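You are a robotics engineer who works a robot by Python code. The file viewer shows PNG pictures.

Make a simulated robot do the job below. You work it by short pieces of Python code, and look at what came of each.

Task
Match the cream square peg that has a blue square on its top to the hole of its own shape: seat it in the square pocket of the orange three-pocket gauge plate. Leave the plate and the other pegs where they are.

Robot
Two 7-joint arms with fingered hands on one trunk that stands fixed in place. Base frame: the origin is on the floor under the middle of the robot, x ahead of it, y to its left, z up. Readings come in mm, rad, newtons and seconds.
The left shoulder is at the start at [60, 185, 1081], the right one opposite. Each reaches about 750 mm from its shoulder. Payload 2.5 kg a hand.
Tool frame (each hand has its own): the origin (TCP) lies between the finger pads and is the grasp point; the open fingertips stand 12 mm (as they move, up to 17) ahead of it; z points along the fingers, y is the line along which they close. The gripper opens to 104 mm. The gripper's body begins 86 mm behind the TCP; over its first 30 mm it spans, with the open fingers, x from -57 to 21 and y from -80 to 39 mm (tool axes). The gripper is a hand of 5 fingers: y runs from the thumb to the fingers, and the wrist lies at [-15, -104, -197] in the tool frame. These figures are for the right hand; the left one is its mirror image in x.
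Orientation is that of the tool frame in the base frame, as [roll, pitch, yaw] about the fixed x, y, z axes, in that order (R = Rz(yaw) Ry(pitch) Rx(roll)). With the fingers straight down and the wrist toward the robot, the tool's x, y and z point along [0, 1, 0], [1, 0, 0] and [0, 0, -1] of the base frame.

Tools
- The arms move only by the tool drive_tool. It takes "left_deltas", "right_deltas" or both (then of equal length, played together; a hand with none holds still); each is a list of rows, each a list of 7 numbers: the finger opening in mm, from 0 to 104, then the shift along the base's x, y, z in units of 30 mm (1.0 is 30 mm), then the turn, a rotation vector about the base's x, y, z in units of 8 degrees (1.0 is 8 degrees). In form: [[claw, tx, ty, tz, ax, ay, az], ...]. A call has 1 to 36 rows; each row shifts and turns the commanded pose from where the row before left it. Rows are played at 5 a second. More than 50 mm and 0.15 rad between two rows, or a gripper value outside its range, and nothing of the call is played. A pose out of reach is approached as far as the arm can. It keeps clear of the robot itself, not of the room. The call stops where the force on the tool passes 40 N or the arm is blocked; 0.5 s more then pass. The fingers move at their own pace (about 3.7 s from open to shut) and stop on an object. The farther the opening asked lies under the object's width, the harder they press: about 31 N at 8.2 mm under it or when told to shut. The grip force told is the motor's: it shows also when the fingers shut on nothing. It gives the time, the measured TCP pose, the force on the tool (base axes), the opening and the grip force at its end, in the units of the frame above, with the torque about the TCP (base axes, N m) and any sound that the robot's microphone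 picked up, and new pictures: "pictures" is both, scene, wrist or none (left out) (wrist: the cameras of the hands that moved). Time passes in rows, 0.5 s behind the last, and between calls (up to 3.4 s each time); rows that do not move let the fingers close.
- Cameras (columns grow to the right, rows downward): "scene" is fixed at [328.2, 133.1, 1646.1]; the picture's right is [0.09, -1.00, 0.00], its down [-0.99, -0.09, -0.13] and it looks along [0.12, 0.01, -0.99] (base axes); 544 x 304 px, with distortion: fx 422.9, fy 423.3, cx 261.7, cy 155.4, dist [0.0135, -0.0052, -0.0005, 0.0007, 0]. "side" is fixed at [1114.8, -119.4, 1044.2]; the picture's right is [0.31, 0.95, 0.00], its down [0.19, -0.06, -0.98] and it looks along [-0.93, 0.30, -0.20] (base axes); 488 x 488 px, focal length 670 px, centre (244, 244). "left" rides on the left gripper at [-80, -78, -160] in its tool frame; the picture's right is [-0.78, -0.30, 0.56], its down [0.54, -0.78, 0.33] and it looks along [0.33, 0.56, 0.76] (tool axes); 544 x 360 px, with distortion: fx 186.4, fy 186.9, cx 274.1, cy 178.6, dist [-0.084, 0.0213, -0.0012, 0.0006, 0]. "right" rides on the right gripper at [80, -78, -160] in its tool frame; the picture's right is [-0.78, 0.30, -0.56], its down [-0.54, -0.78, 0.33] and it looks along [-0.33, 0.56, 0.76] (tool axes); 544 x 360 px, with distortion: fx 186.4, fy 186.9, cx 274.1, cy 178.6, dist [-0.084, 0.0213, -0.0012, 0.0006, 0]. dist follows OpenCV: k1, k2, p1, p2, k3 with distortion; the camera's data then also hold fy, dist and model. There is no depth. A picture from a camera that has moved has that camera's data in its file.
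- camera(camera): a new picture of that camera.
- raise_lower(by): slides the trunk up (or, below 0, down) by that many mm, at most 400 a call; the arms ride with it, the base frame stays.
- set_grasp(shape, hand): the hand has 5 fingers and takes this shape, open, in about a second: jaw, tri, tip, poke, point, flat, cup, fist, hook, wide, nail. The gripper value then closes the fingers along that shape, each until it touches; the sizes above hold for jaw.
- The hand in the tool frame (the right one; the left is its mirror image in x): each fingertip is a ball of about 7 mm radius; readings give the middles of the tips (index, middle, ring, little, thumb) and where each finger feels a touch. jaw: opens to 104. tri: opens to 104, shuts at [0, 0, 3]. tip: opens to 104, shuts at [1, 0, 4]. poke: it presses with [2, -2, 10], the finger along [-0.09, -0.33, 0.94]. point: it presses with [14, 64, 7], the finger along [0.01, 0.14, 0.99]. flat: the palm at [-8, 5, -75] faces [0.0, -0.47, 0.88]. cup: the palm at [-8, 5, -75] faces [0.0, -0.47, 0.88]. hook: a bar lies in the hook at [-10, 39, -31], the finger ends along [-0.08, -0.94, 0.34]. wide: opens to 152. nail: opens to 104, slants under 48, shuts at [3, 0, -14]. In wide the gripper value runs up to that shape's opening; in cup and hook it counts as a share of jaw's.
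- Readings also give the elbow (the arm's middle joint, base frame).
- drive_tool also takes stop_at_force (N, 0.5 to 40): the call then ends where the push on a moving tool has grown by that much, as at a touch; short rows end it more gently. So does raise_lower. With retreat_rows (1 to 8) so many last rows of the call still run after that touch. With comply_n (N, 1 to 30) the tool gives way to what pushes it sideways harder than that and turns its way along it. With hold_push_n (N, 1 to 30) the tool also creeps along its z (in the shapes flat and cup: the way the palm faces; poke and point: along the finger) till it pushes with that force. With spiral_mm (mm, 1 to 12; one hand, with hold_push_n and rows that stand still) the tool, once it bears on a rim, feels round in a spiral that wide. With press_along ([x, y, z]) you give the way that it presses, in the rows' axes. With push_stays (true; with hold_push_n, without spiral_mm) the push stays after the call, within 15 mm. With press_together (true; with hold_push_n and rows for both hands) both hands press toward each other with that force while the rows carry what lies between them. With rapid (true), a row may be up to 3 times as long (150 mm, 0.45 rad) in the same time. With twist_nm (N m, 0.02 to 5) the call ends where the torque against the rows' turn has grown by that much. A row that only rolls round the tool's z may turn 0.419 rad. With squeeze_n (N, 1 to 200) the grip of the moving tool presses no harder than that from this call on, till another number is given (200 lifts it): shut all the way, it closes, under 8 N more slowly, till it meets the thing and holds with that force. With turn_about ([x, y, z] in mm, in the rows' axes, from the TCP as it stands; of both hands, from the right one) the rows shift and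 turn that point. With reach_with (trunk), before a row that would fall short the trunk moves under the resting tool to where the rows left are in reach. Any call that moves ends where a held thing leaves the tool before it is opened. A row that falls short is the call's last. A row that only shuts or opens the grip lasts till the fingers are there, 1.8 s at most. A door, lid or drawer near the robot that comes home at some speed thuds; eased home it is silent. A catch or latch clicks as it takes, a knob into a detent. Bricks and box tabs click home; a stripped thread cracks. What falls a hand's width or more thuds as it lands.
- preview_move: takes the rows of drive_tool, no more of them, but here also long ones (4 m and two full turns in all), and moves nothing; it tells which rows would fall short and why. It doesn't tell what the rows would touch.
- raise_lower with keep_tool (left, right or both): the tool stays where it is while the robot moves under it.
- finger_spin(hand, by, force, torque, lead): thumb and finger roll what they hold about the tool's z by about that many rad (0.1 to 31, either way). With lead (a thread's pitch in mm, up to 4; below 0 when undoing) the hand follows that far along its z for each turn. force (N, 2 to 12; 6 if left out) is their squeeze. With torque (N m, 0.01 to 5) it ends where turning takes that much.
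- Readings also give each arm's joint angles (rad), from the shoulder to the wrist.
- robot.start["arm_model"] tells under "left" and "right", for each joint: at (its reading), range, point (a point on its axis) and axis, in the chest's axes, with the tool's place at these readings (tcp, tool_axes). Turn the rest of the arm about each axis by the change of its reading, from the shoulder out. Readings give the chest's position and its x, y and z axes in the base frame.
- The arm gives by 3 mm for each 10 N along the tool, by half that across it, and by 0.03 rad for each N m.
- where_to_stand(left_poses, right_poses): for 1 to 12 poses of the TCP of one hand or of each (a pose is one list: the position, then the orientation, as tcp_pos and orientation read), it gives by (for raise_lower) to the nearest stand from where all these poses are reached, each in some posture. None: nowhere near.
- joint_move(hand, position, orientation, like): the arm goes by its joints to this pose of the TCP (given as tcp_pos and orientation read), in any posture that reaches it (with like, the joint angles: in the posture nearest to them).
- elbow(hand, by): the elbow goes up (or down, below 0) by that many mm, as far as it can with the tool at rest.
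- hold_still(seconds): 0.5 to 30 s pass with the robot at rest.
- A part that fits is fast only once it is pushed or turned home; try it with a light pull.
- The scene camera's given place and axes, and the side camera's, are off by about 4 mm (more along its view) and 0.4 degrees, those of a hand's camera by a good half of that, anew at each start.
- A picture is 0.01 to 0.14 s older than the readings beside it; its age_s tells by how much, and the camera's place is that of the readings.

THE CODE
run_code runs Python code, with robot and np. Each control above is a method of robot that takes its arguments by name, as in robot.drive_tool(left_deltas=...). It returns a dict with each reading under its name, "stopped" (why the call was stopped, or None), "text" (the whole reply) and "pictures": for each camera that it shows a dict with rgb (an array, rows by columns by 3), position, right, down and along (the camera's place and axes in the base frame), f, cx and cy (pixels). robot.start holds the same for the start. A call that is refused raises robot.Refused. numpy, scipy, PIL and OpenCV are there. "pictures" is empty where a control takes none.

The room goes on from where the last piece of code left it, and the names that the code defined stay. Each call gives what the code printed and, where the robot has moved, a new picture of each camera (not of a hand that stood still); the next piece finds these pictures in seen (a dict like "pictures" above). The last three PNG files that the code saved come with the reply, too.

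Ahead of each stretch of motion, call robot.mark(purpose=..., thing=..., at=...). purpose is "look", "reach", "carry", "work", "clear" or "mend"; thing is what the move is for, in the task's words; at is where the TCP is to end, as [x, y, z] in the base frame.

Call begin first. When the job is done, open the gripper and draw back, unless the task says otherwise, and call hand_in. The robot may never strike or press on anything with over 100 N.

Request:
begin()

```text
The code runs in /workdir/runs/start0.
clock: 0.0
left_tcp_pos: [391.0, 356.8, 1022.0]
left_orientation: [-3.139, -0.001, 1.571]
left_force: [0.9, -0.3, 1.1]
left_moment: [-0.02, -0.01, -0.03]
left_grip_width: 103.6
left_grip_force: 0.1
left_shape: jaw
left_fingertips: [[-5.3, 56.9, 2.5], [10.7, 58.9, 4.4], [28.1, 59.8, -0.8], [43.7, 57.3, -18.9], [-0.1, -58.4, 1.6]]
left_joint angles: [0.641, 1.518, -0.045, 1.981, 1.501, -1.543, 0.412]
left_elbow: [82.6, 456.7, 1080.2]
right_tcp_pos: [518.6, -95.2, 983.7]
right_orientation: [-3.141, -0.001, 1.571]
right_force: [0.1, 0.3, -0.3]
right_moment: [0.03, -0.03, 0.03]
right_grip_width: 103.8
right_grip_force: 0.0
right_shape: jaw
right_fingertips: [[6.2, 58.3, 3.9], [-10.9, 59.5, 3.1], [-28.2, 58.9, 0.4], [-43.3, 56.8, -18.6], [0.5, -58.8, 1.6]]
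right_joint angles: [1.658, 0.609, -1.307, 1.717, -2.028, 1.562, -2.093]
right_elbow: [289.5, -322.4, 1104.7]
trunk travel left (down, up): [-636.0, 214.0]
chest position: [4.0, 0.9, 1080.7]
chest axes: [[1.0, 0.0, -0.0034], [0.0, 1.0, -0.0013], [0.0034, 0.0013, 1.0]]
at 0 s; pictures: scene, right, left, side
```

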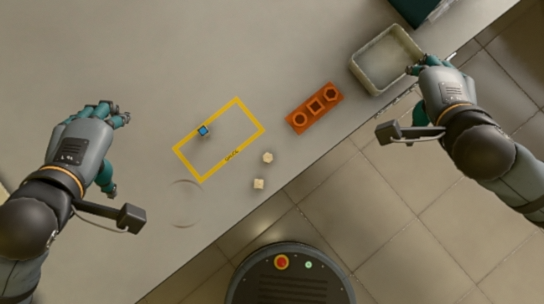

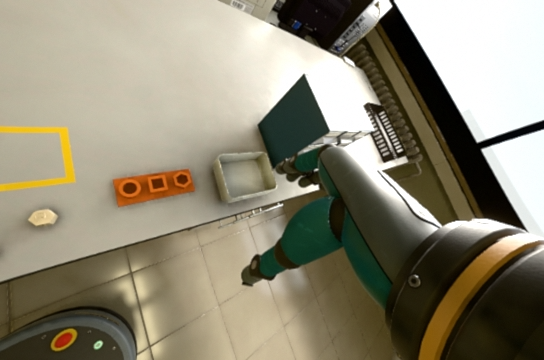

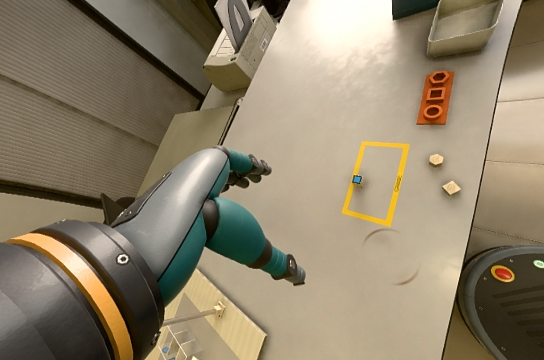

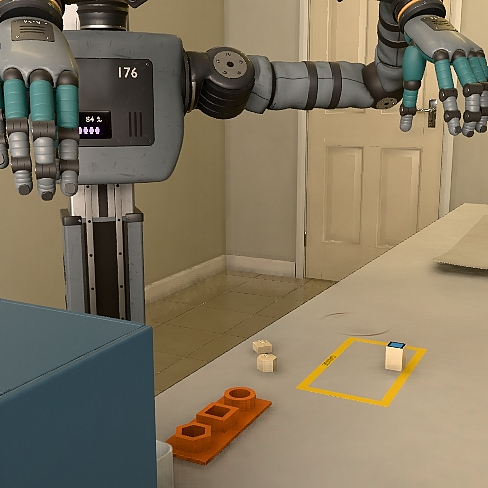

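```python
import cv2, pickle
from PIL import Image
S=robot.start
print(S.keys())
P=S['pictures']
for k,v in P.items():
    print(k,{a:(b if a!='rgb' else b.shape) for a,b in v.items()})
print(S['arm_model'])
def crop(p,x0,y0,x1,y1,s,name):
    im=p['rgb'][y0:y1,x0:x1]
    im=cv2.resize(np.ascontiguousarray(im),None,fx=s,fy=s,interpolation=cv2.INTER_CUBIC)
    Image.fromarray(im).save(name)
crop(P['scene'],160,70,360,210,6,'a.png')
crop(P['side'],150,320,440,480,4,'b.png')
crop(P['left'],330,60,480,210,6,'c.png')
```

```text
dict_keys(['stopped', 'text', 'clock', 'left_tcp_pos', 'left_orientation', 'left_force', 'left_moment', 'left_grip_width', 'left_grip_force', 'left_shape', 'left_fingertips', 'left_joint angles', 'left_elbow', 'right_tcp_pos', 'right_orientation', 'right_force', 'right_moment', 'right_grip_width', 'right_grip_force', 'right_shape', 'right_fingertips', 'right_joint angles', 'right_elbow', 'trunk travel left (down, up)', 'chest position', 'chest axes', 'pictures', 'arm_model'])
scene {'position': array([ 328.2,  133.1, 1646.1]), 'right': array([ 0.0886, -0.9961,  0.    ]), 'down': array([-0.9882, -0.0879, -0.1254]), 'along': array([ 0.1249,  0.0111, -0.9921]), 'f': 422.9, 'cx': 261.7, 'cy': 155.4, 'fy': 423.3, 'dist': array([ 0.0135, -0.0052, -0.0005,  0.0007,  0.    ]), 'model': 'radial', 'age_s': 0.077, 'rgb': (304, 544, 3)}
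right {'position': array([ 442.3,  -13.8, 1145.2]), 'right': array([ 0.2982, -0.7741,  0.5583]), 'down': array([-0.7769, -0.5367, -0.3291]), 'along': array([ 0.5545, -0.3357, -0.7615]), 'f': 186.4, 'cx': 274.1, 'cy': 178.6, 'fy': 186.9, 'dist': array([-0.084 ,  0.0213, -0.0012,  0.0006,  0.    ]), 'model': 'radial', 'age_s': 0.092, 'rgb': (360, 544, 3)}
left {'position': array([ 314.6,  276.7, 1182.1]), 'right': array([-0.2972, -0.7757, -0.5568]), 'down': array([-0.7766,  0.5356, -0.3317]), 'along': array([ 0.5555,  0.3338, -0.7616]), 'f': 186.4, 'cx': 274.1, 'cy': 178.6, 'fy': 186.9, 'dist': array([-0.084 ,  0.0213, -0.0012,  0.0006,  0.    ]), 'model': 'radial', 'age_s': 0.091, 'rgb': (360, 544, 3)}
side {'position': array([1114.8, -119.4, 1044.2]), 'right': array([0.3081, 0.9514, 0.    ]), 'down': array([ 0.1893, -0.0613, -0.98  ]), 'along': array([-0.9323,  0.3019, -0.199 ]), 'f': 670.4, 'cx': 244.0, 'cy': 244.0, 'age_s': 0.103, 'rgb': (488, 488, 3)}
{'left': {'at': [0.64019, 1.51774, -0.04573, 1.98077, 1.50046, -1.54305, 0.4112], 'range': [[-1.15192, 2.96706], [-0.40143, 2.56563], [-2.56563, 2.56563], [0.03491, 2.51327], [-2.86234, 2.86234], [-2.00713, 2.00713], [-3.00197, 3.00197]], 'point': [[56.3, 123.4, 0.3], [56.3, 183.6, 0.4], [58.9, 264.5, -2.9], [81.5, 453.2, 0.5], [149.5, 438.8, 47.7], [278.7, 369.2, 140.1], [312.0, 369.3, 96.3]], 'axis': [[0.0, -1.0, -0.0013], [0.8, -0.0008, 0.6], [-0.0318, -0.9986, 0.0412], [0.562, -0.052, -0.8255], [-0.7453, 0.401, -0.5326], [-0.3183, -0.916, -0.2442], [-0.6063, -0.0013, 0.7953]], 'slides': [False, False, False, False, False, False, False], 'tcp': [384.2, 354.6, -56.6], 'tool_axes': [[0.0005, 1.0, 0.002], [1.0, -0.0005, 0.0056], [0.0056, 0.002, -1.0]]}, 'right': {'at': [1.65806, 0.60964, -1.3069, 1.71723, -2.02772, 1.56155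, -2.09352], 'range': [[-1.15192, 2.96706], [-0.40143, 2.56563], [-2.56563, 2.56563], [0.03491, 2.51327], [-2.86234, 2.86234], [-2.00713, 2.00713], [-3.00197, 3.00197]], 'point': [[56.3, -126.2, 0.0], [56.3, -186.4, -0.1], [122.5, -232.8, 5.9], [287.3, -325.2, 26.0], [337.8, -263.5, 52.5], [407.6, -113.3, 104.0], [440.9, -113.2, 60.2]], 'axis': [[0.0, -1.0, -0.0013], [0.0905, 0.0013, -0.9959], [0.8165, -0.5726, 0.0735], [-0.2361, -0.215, 0.9476], [0.4021, 0.8662, 0.2967], [-0.6897, 0.4997, -0.524], [0.6058, 0.002, -0.7956]], 'slides': [False, False, False, False, False, False, False], 'tcp': [513.0, -97.9, -92.7], 'tool_axes': [[-0.0007, 1.0, 0.0019], [1.0, 0.0007, 0.005], [0.005, 0.0019, -1.0]]}}
at 0 s; pictures: a.png, b.png, c.png
```

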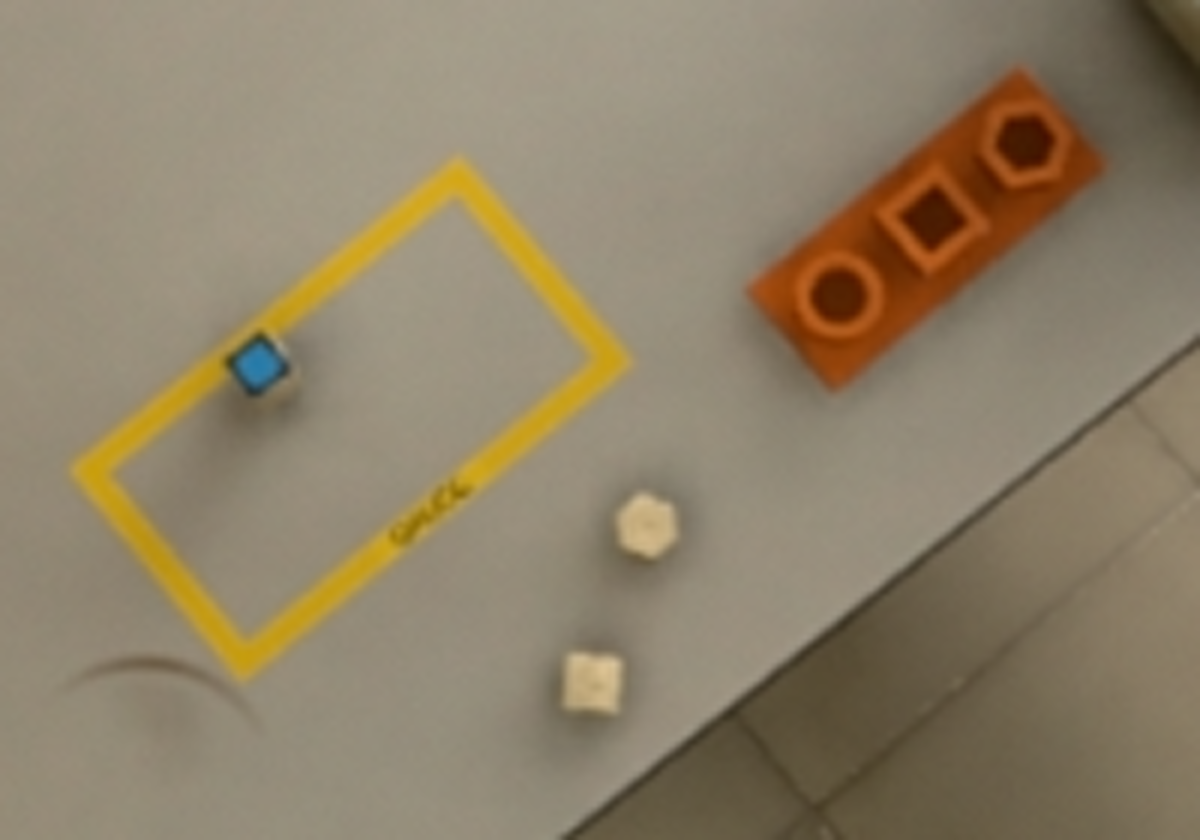

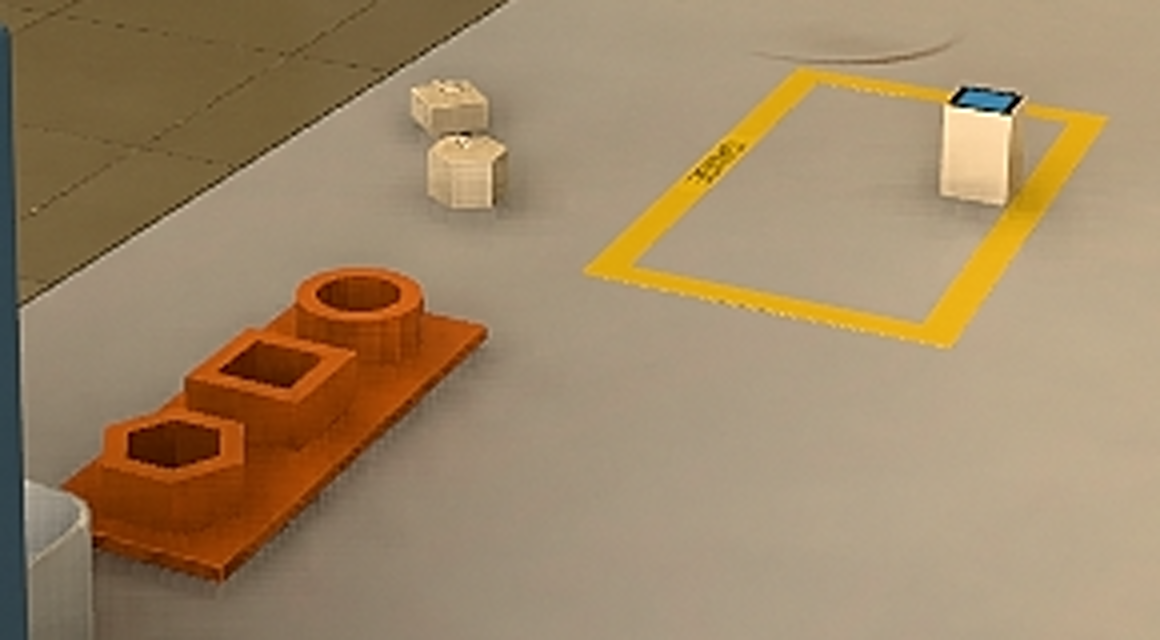

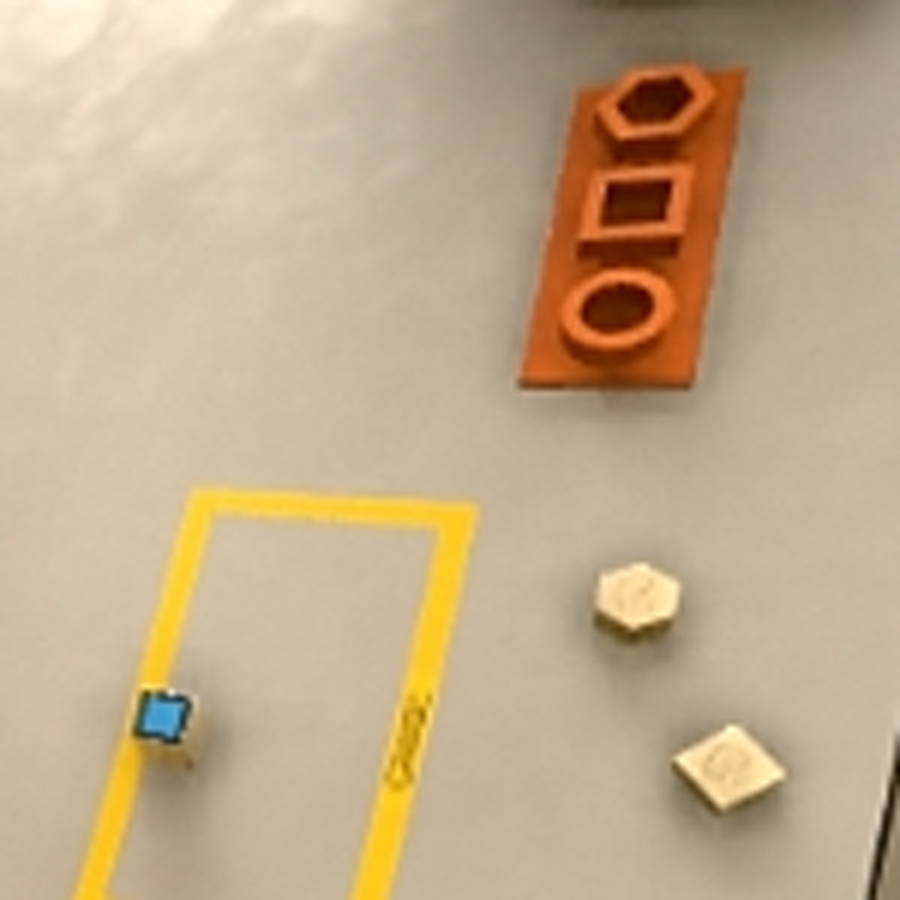

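```python
def avgpic(cam,n=6):
    L=[]
    for i in range(n):
        r=robot.camera(camera=cam); p=r['pictures'][cam]; L.append(p['rgb'].astype(float))
    q=dict(p); q['rgb']=np.clip(np.mean(L,0)+.5,0,255).astype(np.uint8); q['f32']=np.mean(L,0)
    return q
A={c:avgpic(c) for c in ['scene','side','left','right']}
def K(p): return np.array([[p['f'],0,p['cx']],[0,p.get('fy',p['f']),p['cy']],[0,0,1.]])
def D(p): return np.array(p.get('dist',np.zeros(5)),float)
def Rm(p):
    M=np.array([p['right'],p['down'],p['along']]); u,s,v=np.linalg.svd(M); return u@v
def proj(p,X):
    X=np.atleast_2d(np.array(X,float)); Xc=(X-p['position'])@Rm(p).T
    return cv2.projectPoints(Xc,np.zeros(3),np.zeros(3),K(p),D(p))[0][:,0]
def ray(p,uv):
    n=cv2.undistortPointsIter(np.array([[uv]],float),K(p),D(p),None,None,(3,100,1e-9))[0,0]
    d=Rm(p).T@np.array([n[0],n[1],1]); return d/np.linalg.norm(d)
def onz(p,uv,z):
    d=ray(p,uv); return p['position']+d*(z-p['position'][2])/d[2]
def tri(obs):
    M=np.zeros((3,3));b=np.zeros(3)
    for p,uv in obs:
        d=ray(p,uv);Q=np.eye(3)-np.outer(d,d);M+=Q;b+=Q@p['position']
    X=np.linalg.solve(M,b)
    return X,[np.round(proj(p,X)[0]-uv,2) for p,uv in obs]
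crop(A['scene'],275,72,355,142,12,'a.png')
crop(A['side'],160,375,280,470,9,'b.png')
crop(A['right'],105,160,205,215,11,'c.png')
print(robot.camera(camera='side')['text'])
```

```text
taken
at 0 s; pictures: a.png, b.png, c.png
```

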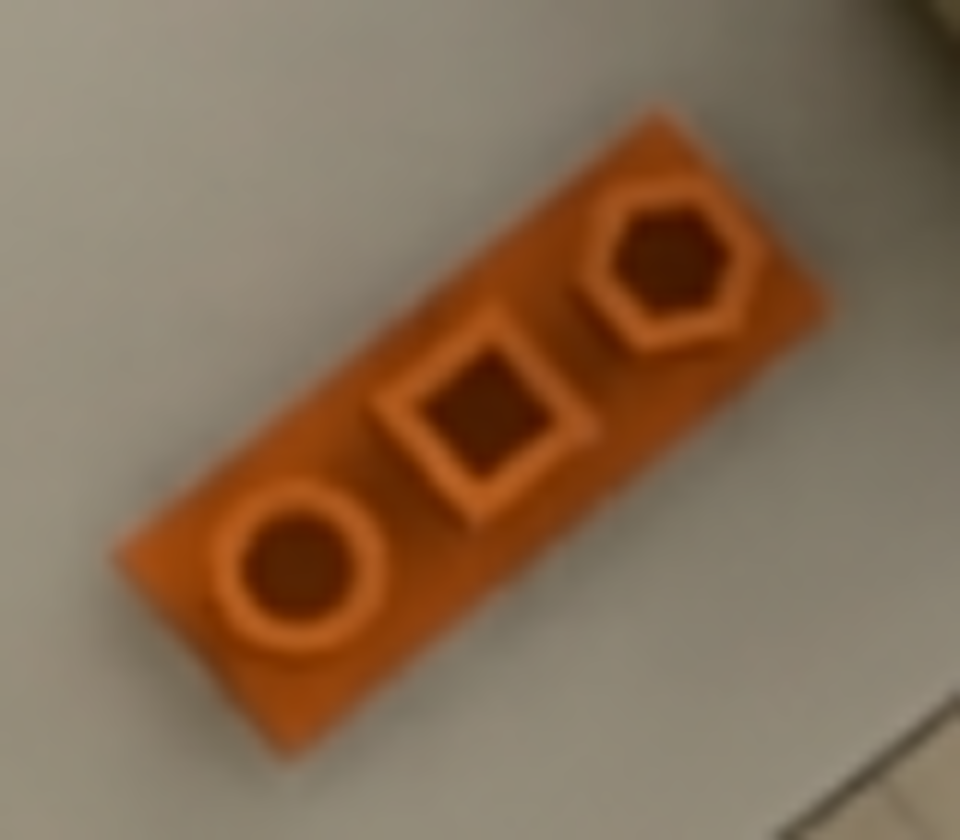

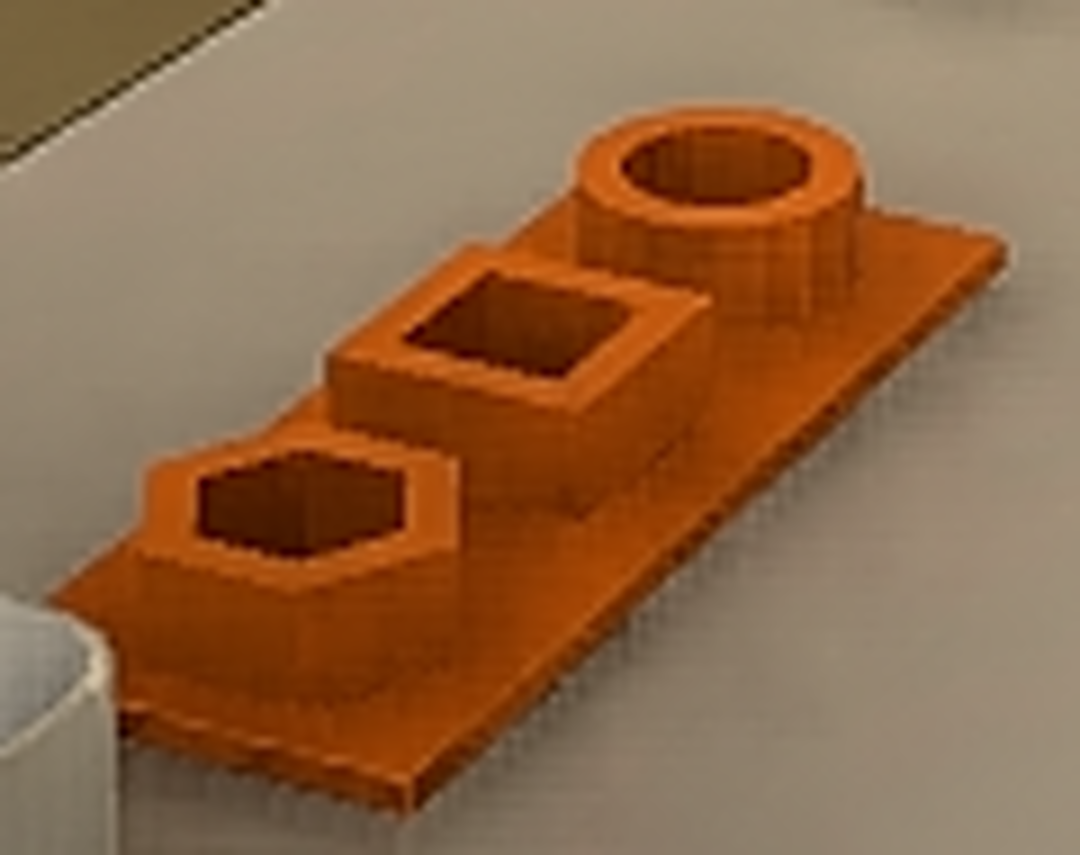

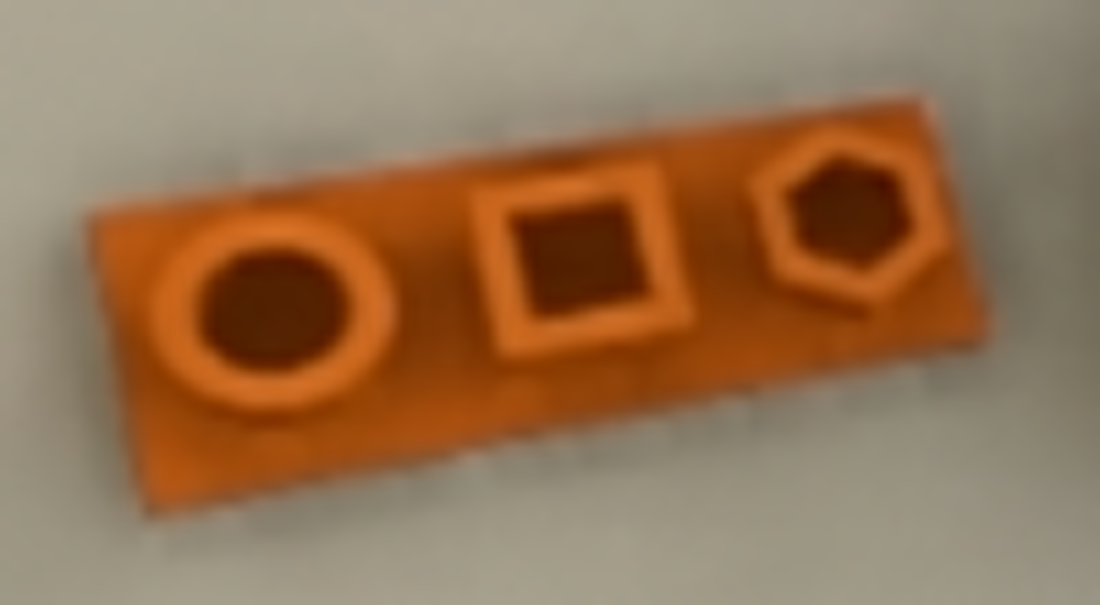

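```python
crop(A['scene'],188,116,220,148,24,'a.png')
crop(A['side'],375,335,415,378,20,'b.png')
im1=cv2.resize(np.ascontiguousarray(A['left']['rgb'][165:195,345:375]),None,fx=24,fy=24,interpolation=cv2.INTER_CUBIC)
im2=cv2.resize(np.ascontiguousarray(A['left']['rgb'][67:127,410:460]),None,fx=12,fy=12,interpolation=cv2.INTER_CUBIC)
Image.fromarray(np.hstack([im1,im2])).save('c.png')
```

```text
at 0 s; pictures: a.png, b.png, c.png
```

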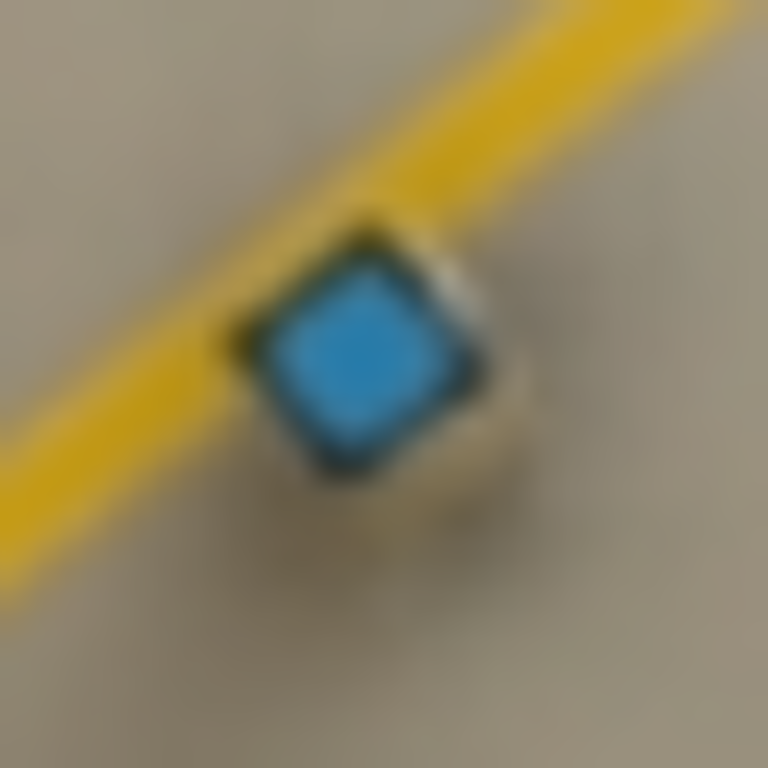

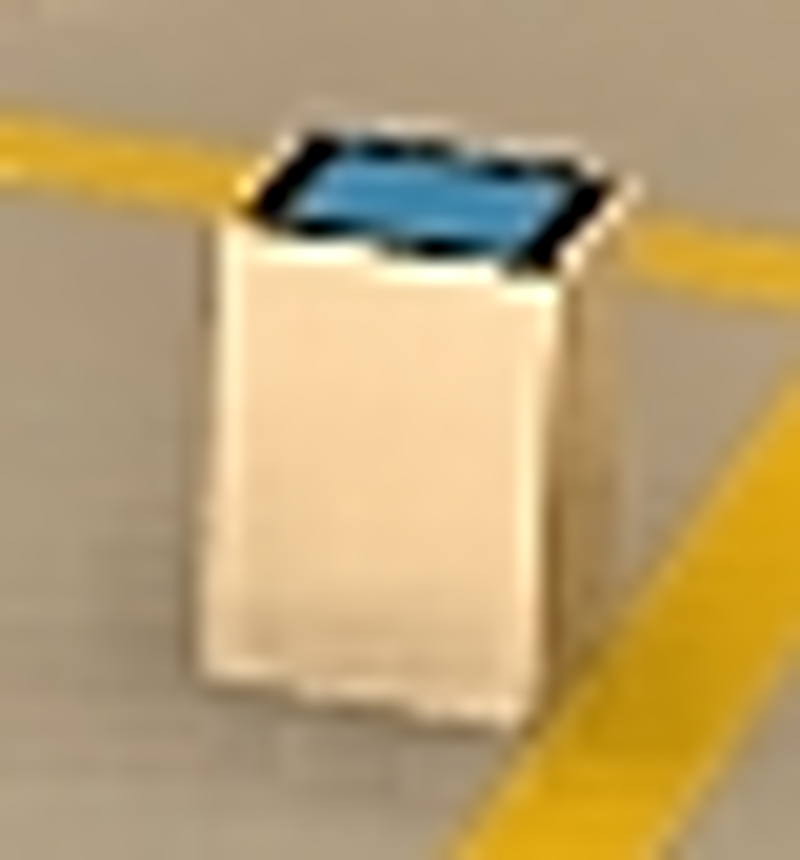

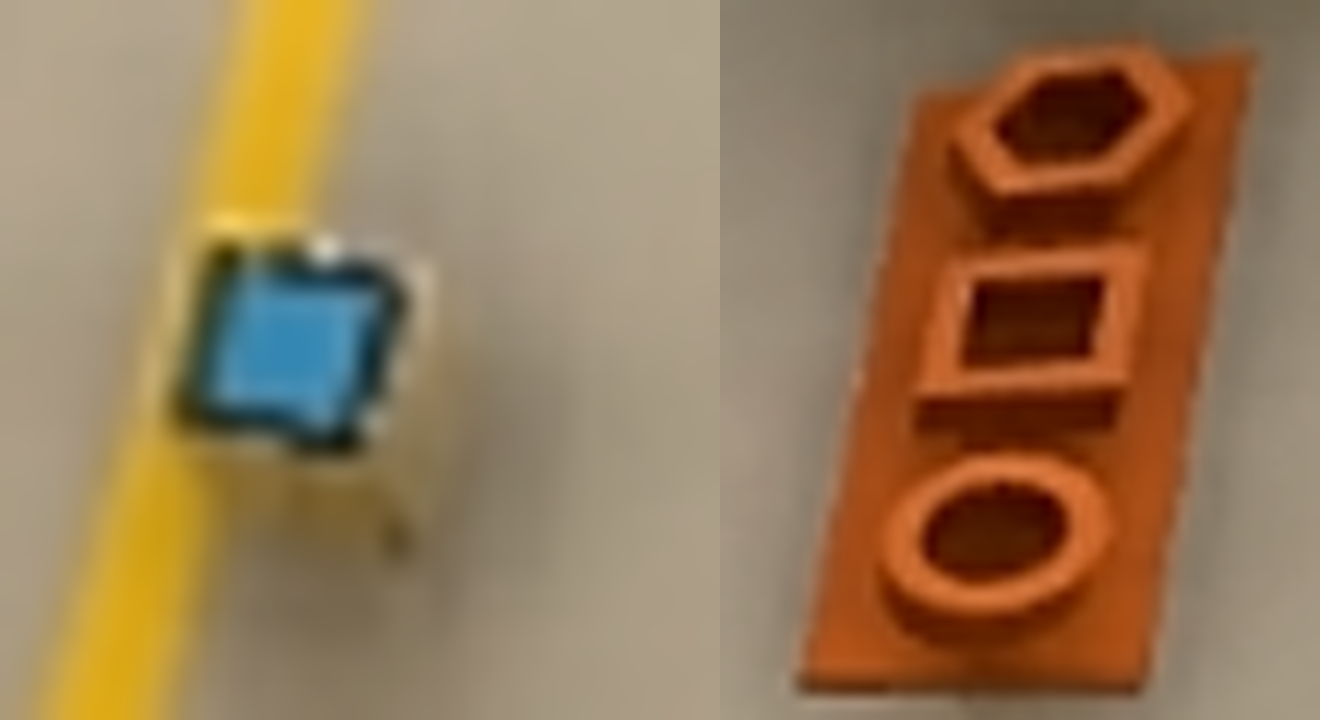

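```python
from scipy.optimize import least_squares
from scipy.spatial.transform import Rotation as Rot
def cc(x0,y0,s,pts,ox=0): return {k:np.array([x0+(v[0]-ox)/s-.5,y0+v[1]/s-.5]) for k,v in pts.items()}
O={}
O['scene']={**cc(275,72,12,dict(iT=(493,343),iR=(555,420),iB=(481,485),iL=(417,408),oT=(497,302),oR=(600,428),oB=(474,526),oL=(373,402),pT=(660,100),pR=(836,305),pB=(288,768),pL=(108,555),rnd=(298,566),hex=(670,261))),
 **cc(160,70,6,dict(tT=(461,154),tR=(634,362),tB=(243,683),tL=(70,469))),**cc(188,116,24,dict(peg=(358,355)))}
O['side']={**cc(160,375,9,dict(iB=(488,270),iL=(636,304),iT=(556,381),iR=(398,343),oB=(468,243),oL=(715,297),oT=(575,413),oR=(326,355),pT=(408,780),pL=(1005,238),rnd=(717,166),hex=(302,503))),
 **cc(150,320,4,dict(tT=(951,349),tR=(583,271),tB=(799,68),tL=(1110,118))),**cc(375,335,20,dict(peg=(428,198)))}
O['right']=cc(105,160,11,dict(iL=(507,211),iT=(632,199),iR=(654,299),iB=(526,321),oL=(470,187),oT=(660,160),oR=(696,322),oB=(502,360),pL=(85,215),pT=(922,95),pR=(992,340),pB=(148,520),rnd=(273,309),hex=(850,211)))
O['left']={**cc(410,67,12,dict(iT=(972,281),iR=(1108,273),iB=(1094,360),iL=(958,368),oT=(945,256),oR=(1150,243),oB=(1127,387),oL=(916,400),pT=(918,95),pR=(1258,50),pB=(1143,680),pL=(800,678),rnd=(995,532),hex=(1070,117)),720),
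 **cc(330,60,6,dict(tT=(194,487),tR=(479,506))),**cc(345,165,24,dict(peg=(290,345)))}
for k in O['scene']:
    X,r=tri([(A[c],O[c][k]) for c in O if k in O[c]]); print(k,X.round(1),r)
crop(A['left'],335,135,420,235,9,'a.png')
crop(A['right'],0,115,90,235,8,'b.png')
```

```text
iT [569.4  37.5 768.5] [array([ 0.98, -1.13]), array([ 2.09, -0.18]), array([-0.57, -0.28]), array([1.43, 0.66])]
iR [556.   24.8 768.5] [array([ 1.33, -0.88]), array([ 2.38, -0.23]), array([-0.57, -0.1 ]), array([0.95, 0.67])]
iB [542.6  37.8 768.9] [array([ 0.91, -0.74]), array([ 2.14, -0.42]), array([-0.05, -0.1 ]), array([0.94, 0.73])]
iL [556.1  50.6 769.1] [array([ 0.73, -1.07]), array([ 2.69, -0.26]), array([-0.24,  0.26]), array([1.33, 0.46])]
oT [577.   37.3 768.9] [array([ 1.03, -1.27]), array([ 2.15, -0.47]), array([-0.54,  0.11]), array([1.09, 0.73])]
oR [555.9  17.  768.4] [array([ 1.21, -1.21]), array([ 2.26, -0.33]), array([-0.57,  0.01]), array([1.18, 0.76])]
oB [535.2  37.8 768.4] [array([ 1.21, -0.68]), array([ 2.28, -0.1 ]), array([-0.47, -0.22]), array([1.  , 0.59])]
oL [556.4  58.3 768.5] [array([ 0.74, -0.96]), array([1.9 , 0.16]), array([-0.77,  0.11]), array([1.16, 0.22])]
pT [619.5   9.1 756.5] [array([ 1.12, -0.86]), array([ 2.7 , -0.46]), array([-0.3 , -0.05]), array([0.87, 0.58])]
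pR [583.6 -24.5 759.1] [array([ 1.09, -0.8 ]), array([-1.13, -0.59]), array([0.79, 0.47])]
pB [492.   67.  756.8] [array([ 0.88, -0.99]), array([-0.96, -1.03]), array([1.25, 1.05])]
pL [527.  101.5 756.7] [array([ 1.09, -0.73]), array([ 1.88, -0.32]), array([-0.36, -0.56]), array([1.1, 0.9])]
rnd [525.1  68.7 768.8] [array([ 0.99, -0.65]), array([ 2.05, -0.23]), array([-0.27, -0.23]), array([0.98, 0.66])]
hex [587.    6.9 768.8] [array([ 1.19, -1.16]), array([ 2.31, -0.51]), array([-0.47,  0.04]), array([0.98, 0.75])]
tT [568.  209.1 753.4] [array([ 0.24, -0.65]), array([ 1.59, -0.58]), array([0.89, 0.47])]
tR [497.1 139.6 753.7] [array([ 0.5 , -0.38]), array([ 1.57, -0.23]), array([0.71, 0.39])]
tB [369.5 266.5 753.8] [array([0.43, 0.24]), array([ 0.81, -0.09])]
tL [439.7 336.4 753.5] [array([0.19, 0.13]), array([ 0.39, -0.07])]
peg [479.4 269.9 781. ] [array([ 0.15, -0.4 ]), array([ 1.61, -0.38]), array([1.02, 0.34])]
at 0 s; pictures: a.png, b.png
```

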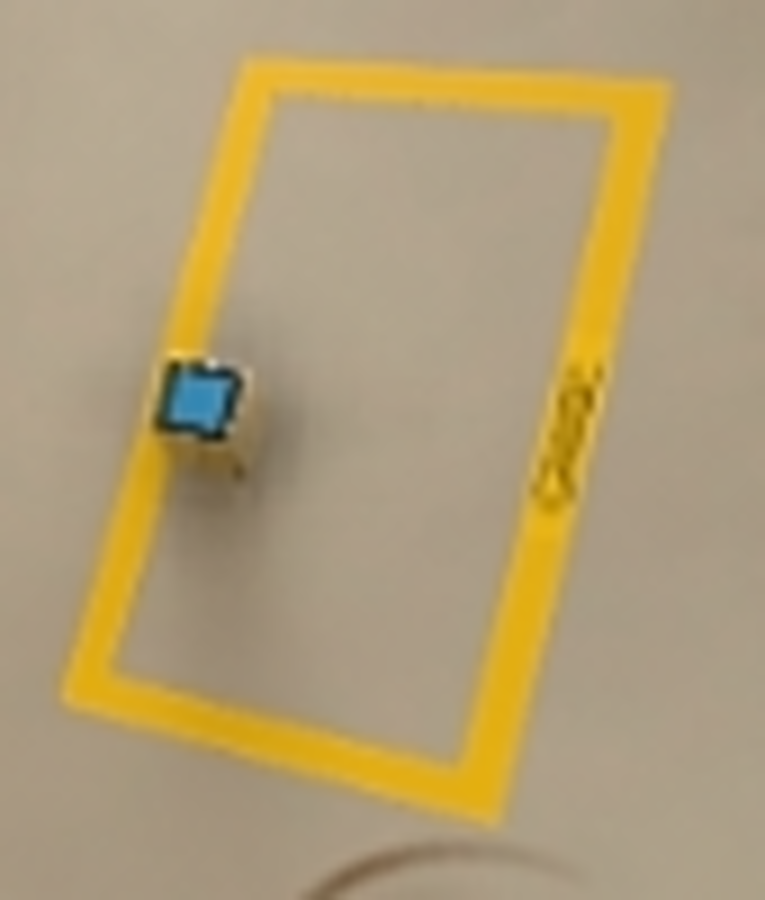

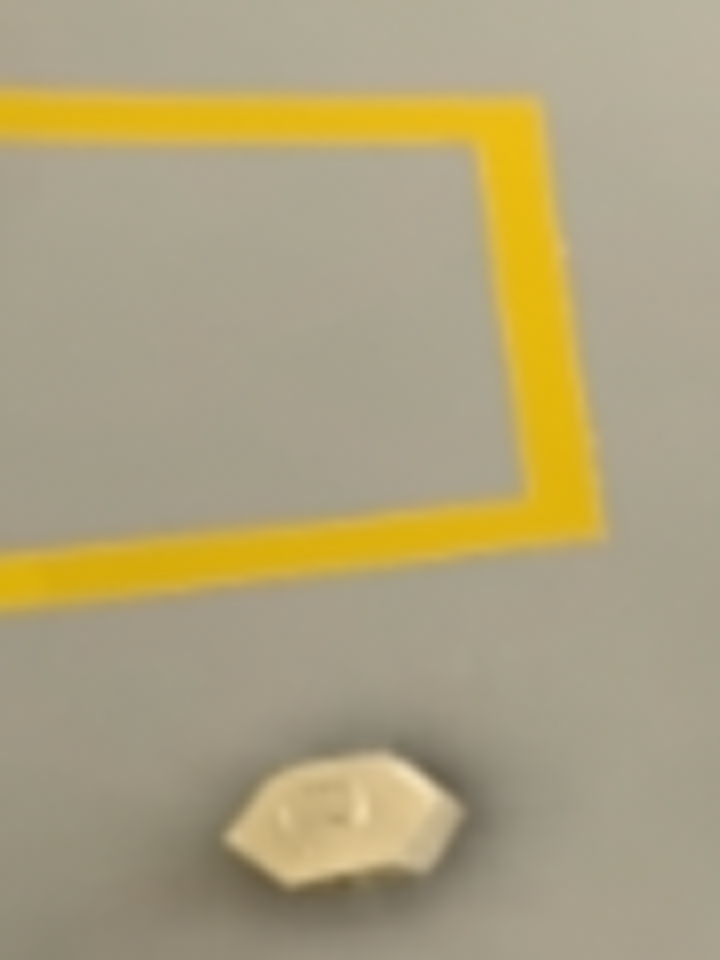

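```python
O['left'].update(cc(335,135,9,dict(tT=(242,55),tR=(676,80),tB=(501,828),tL=(58,704))))
O['right'].update(cc(0,115,8,dict(tT=(542,96),tR=(608,541))))
def corr(p,d):
    q=dict(p); R=Rm(p); q['position']=p['position']+R.T@d[:3]
    R2=Rot.from_rotvec(d[3:]).as_matrix()@R
    q['right'],q['down'],q['along']=R2; return q
cams=list(O); keys=list(O['scene'])
X0={k:tri([(A[c],O[c][k]) for c in O if k in O[c]])[0] for k in keys}
sig={'scene':[3,3,5,.005,.005,.005],'side':[3,3,5,.005,.005,.005],'left':[1.6,1.6,2.5,.0035,.0035,.003],'right':[1.6,1.6,2.5,.0035,.0035,.003]}
def res(v):
    r=[];X={k:v[24+3*i:27+3*i] for i,k in enumerate(keys)}
    for i,c in enumerate(cams):
        d=v[6*i:6*i+6]; q=corr(A[c],d); r+=list(d/np.array(sig[c]))
        ks=list(O[c]); r+=list(((proj(q,[X[k] for k in ks])-np.array([O[c][k] for k in ks]))/0.3).ravel())
    for g in (['tT','tR','tB','tL'],['pT','pR','pB','pL'],['iT','iR','iB','iL','oT','oR','oB','oL','rnd','hex']):
        z=np.array([X[k][2] for k in g]); r+=list((z-z.mean())/0.1)
    return np.array(r)
s=least_squares(res,np.r_[np.zeros(24),np.concatenate([X0[k] for k in keys])],x_scale='jac')
C={c:corr(A[c],s.x[6*i:6*i+6]) for i,c in enumerate(cams)}
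dC={c:s.x[6*i:6*i+6] for i,c in enumerate(cams)}
XB={k:s.x[24+3*i:27+3*i] for i,k in enumerate(keys)}
print(s.cost,len(s.fun)); 
for c in cams: print(c,dC[c].round(4))
for k in keys: print(k,XB[k].round(1))
zt=XB['tT'][2]; zp=XB['peg'][2]
pp=cc(375,335,20,dict(a=(222,222),b=(565,287),c=(640,175),d=(310,115),e=(203,680),f=(535,732)))
for k in 'abcd': print(k,onz(C['side'],pp[k],zp).round(1))
for k in 'ef': print(k,onz(C['side'],pp[k],zt).round(1))
pp=cc(188,116,24,dict(T=(372,212),R=(497,375),B=(343,495),L=(218,340)))
for k in pp: print(k,onz(C['scene'],pp[k],zp).round(1))
pp=cc(345,165,24,dict(T=(212,238),R=(415,272),B=(358,458),L=(165,425)))
for k in pp: print(k,onz(C['left'],pp[k],zp).round(1))
```

```text
34.2298101783618 184
scene [ 6.4230e-01 -4.6360e-01 -9.1805e+00 -4.0000e-04 -1.6000e-03  3.9000e-03]
side [ 2.5275e+00 -1.5630e+00  1.5113e+00  7.0000e-04  1.4000e-03  0.0000e+00]
right [-0.3914 -0.6117  0.1854  0.0023  0.     -0.0037]
left [ 1.7554e+00  1.1910e-01  8.4060e-01 -2.0000e-04 -2.7000e-03 -2.0000e-04]
iT [569.6  37.2 770.1]
iR [556.1  24.3 770.1]
iB [542.7  37.5 770.1]
iL [556.1  50.1 770.2]
oT [577.3  36.9 770.1]
oR [556.2  16.7 770.1]
oB [535.4  37.4 770.1]
oL [556.6  58.  770.1]
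pT [619.7   8.7 758. ]
pR [584.6 -26.3 758. ]
pB [492.1  66.  758. ]
pL [527.2 101.1 758. ]
rnd [525.2  68.3 770.1]
hex [587.2   6.6 770.1]
tT [568.4 208.6 754.8]
tR [497.2 138.6 754.8]
tB [369.4 266.4 754.8]
tL [439.9 336.7 754.8]
peg [479.2 269.2 782. ]
a [479.1 255.9 782. ]
b [494.2 268.9 782. ]
c [479.6 282.5 782. ]
d [465.  269.7 782. ]
e [479.7 255.7 754.8]
f [492.3 269.6 754.8]
T [492.  269.6 782. ]
R [478.7 257.2 782. ]
B [466.9 269.4 782. ]
L [479.5 281.8 782. ]
T [492.1 269.6 782. ]
R [479.2 257.  782. ]
B [467.  269.8 782. ]
L [478.9 282.  782. ]
at 0 s; pictures: none, as the robot has not moved
```

```python
def Rof(o): return Rot.from_euler('xyz',o)
def Rdown(yawdeg): return Rot.from_euler('xyz',[np.pi,0,np.radians(yawdeg)])
def rows_to(p0,R0,p1,R1,claw,n,ease=True):
    t=np.linspace(0,1,n+1); s=(t*t*(3-2*t)) if ease else t
    d=np.diff(s); dp=np.array(p1,float)-np.array(p0,float); rv=(R1*R0.inv()).as_rotvec()
    return [[float(claw)]+list(map(float,dp*k/30))+list(map(float,np.degrees(rv)*k/8)) for k in d]
def show(r):
    print(r['stopped']); 
    for k in r:
        if k.startswith('left') or k in('clock','sound'): print(k,r[k])
last=S
p0=np.array(S['left_tcp_pos']);R0=Rof(S['left_orientation'])
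Rg=Rdown(45)
rows=rows_to(p0,R0,[479,269,830],Rg,40,4)+rows_to([479,269,830],Rg,[479,269,782],Rg,40,1)+rows_to([479,269,782],Rg,[479,269,830],Rg,40,1)+rows_to([479,269,830],Rg,[556,37,830],Rg,40,3)+rows_to([556,37,830],Rg,[556,37,785],Rg,40,1)
print(robot.preview_move(left_deltas=rows)['text'])
print(robot.where_to_stand(left_poses=[[479,269,782,np.pi,0,np.pi/4],[556,37,785,np.pi,0,np.pi/4]])['text'])
```

```text
every row is in reach
left fingertips at the last pose, as now bent (base frame): [[591.0, -8.0, 781.0], [603.0, 3.0, 780.0], [616.0, 14.0, 784.0], [625.0, 27.0, 803.0], [512.0, 79.0, 782.0]]
by: -100.0
at 0 s; pictures: scene, side
```

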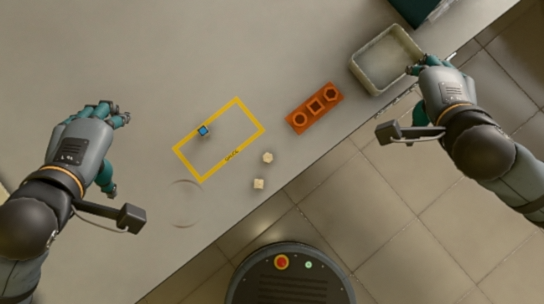

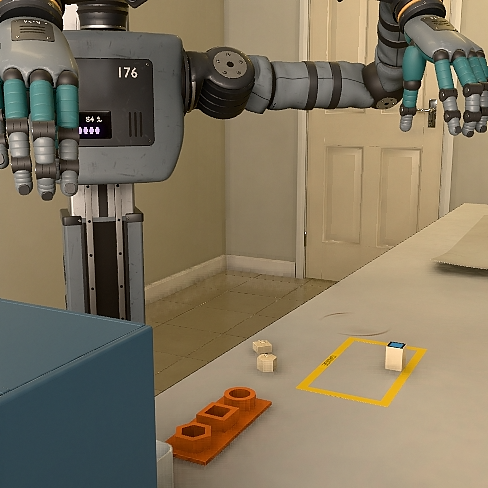

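```python
base=rows
for name,b in (('pocket',rows),('peg',rows[:5])):
  for ex in ([0,0,0,0,0,1.2],[0,0,0,0,0,-1.2],[0,0,0,1,0,0],[0,0,0,-1,0,0],[0,0,0,0,1,0],[0,0,0,0,-1,0],[.5,-.5,-.5,0,0,0]):
    print(name,ex,robot.preview_move(left_deltas=b+[[40]+ex])['text'].split('\n')[0])
```

```text
pocket [0, 0, 0, 0, 0, 1.2] every row is in reach
pocket [0, 0, 0, 0, 0, -1.2] every row is in reach
pocket [0, 0, 0, 1, 0, 0] every row is in reach
pocket [0, 0, 0, -1, 0, 0] every row is in reach
pocket [0, 0, 0, 0, 1, 0] every row is in reach
pocket [0, 0, 0, 0, -1, 0] every row is in reach
pocket [0.5, -0.5, -0.5, 0, 0, 0] every row is in reach
peg [0, 0, 0, 0, 0, 1.2] every row is in reach
peg [0, 0, 0, 0, 0, -1.2] every row is in reach
peg [0, 0, 0, 1, 0, 0] every row is in reach
peg [0, 0, 0, -1, 0, 0] every row is in reach
peg [0, 0, 0, 0, 1, 0] every row is in reach
peg [0, 0, 0, 0, -1, 0] every row is in reach
peg [0.5, -0.5, -0.5, 0, 0, 0] every row is in reach
at 0 s; pictures: scene, side
```

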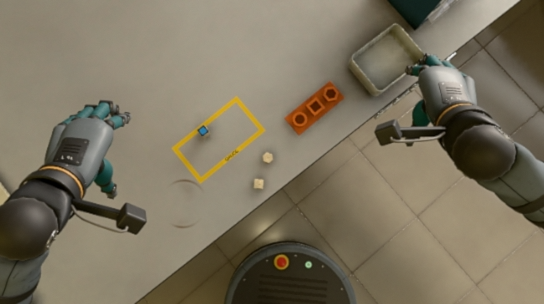

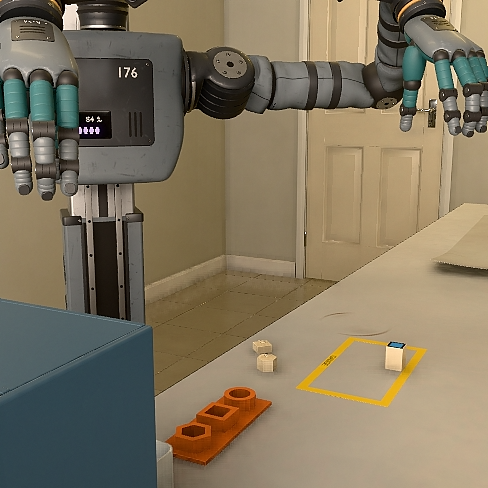

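```python
robot.mark(purpose='reach',thing='cream square peg with the blue square',at=[479,269,815])
r=robot.set_grasp(shape='tri',hand='left'); print(r['left_fingertips'])
p0=np.array(r['left_tcp_pos']);R0=Rof(r['left_orientation'])
last=r=robot.drive_tool(left_deltas=rows_to(p0,R0,[479.2,269.3,815],Rg,36,13))
show(r)
r1=r
A1={c:avgpic(c) for c in ['scene','side','left','right']}
crop(A1['left'],200,120,380,280,6,'a.png')
crop(A1['side'],320,250,470,400,6,'b.png')
```

```text
[[-8.8, 58.6, 2.5], [8.7, 59.0, 4.3], [25.3, -7.1, -53.2], [37.3, -8.3, -55.8], [-0.1, -58.4, 1.6]]
None
clock 4.7
left_tcp_pos [474.8, 267.3, 812.5]
left_orientation [3.136, -0.002, 0.785]
left_force [-0.5, -0.4, 0.3]
left_moment [-0.01, 0.04, 0.03]
left_grip_width 34.9
left_grip_force 0.1
left_shape tri
left_fingertips [[-7.2, 25.3, 4.0], [8.0, 25.0, 3.9], [24.8, -6.9, -55.4], [36.2, -8.3, -62.4], [-0.1, -24.9, 3.4]]
left_joint angles [0.56, 0.942, -0.365, 1.621, 1.36, -1.278, -0.527]
left_elbow [161.6, 400.5, 951.9]
left joints allow a turn about the tool's z of [1.571, -1.745]
at 5 s; pictures: scene, left, side, a.png, b.png
```

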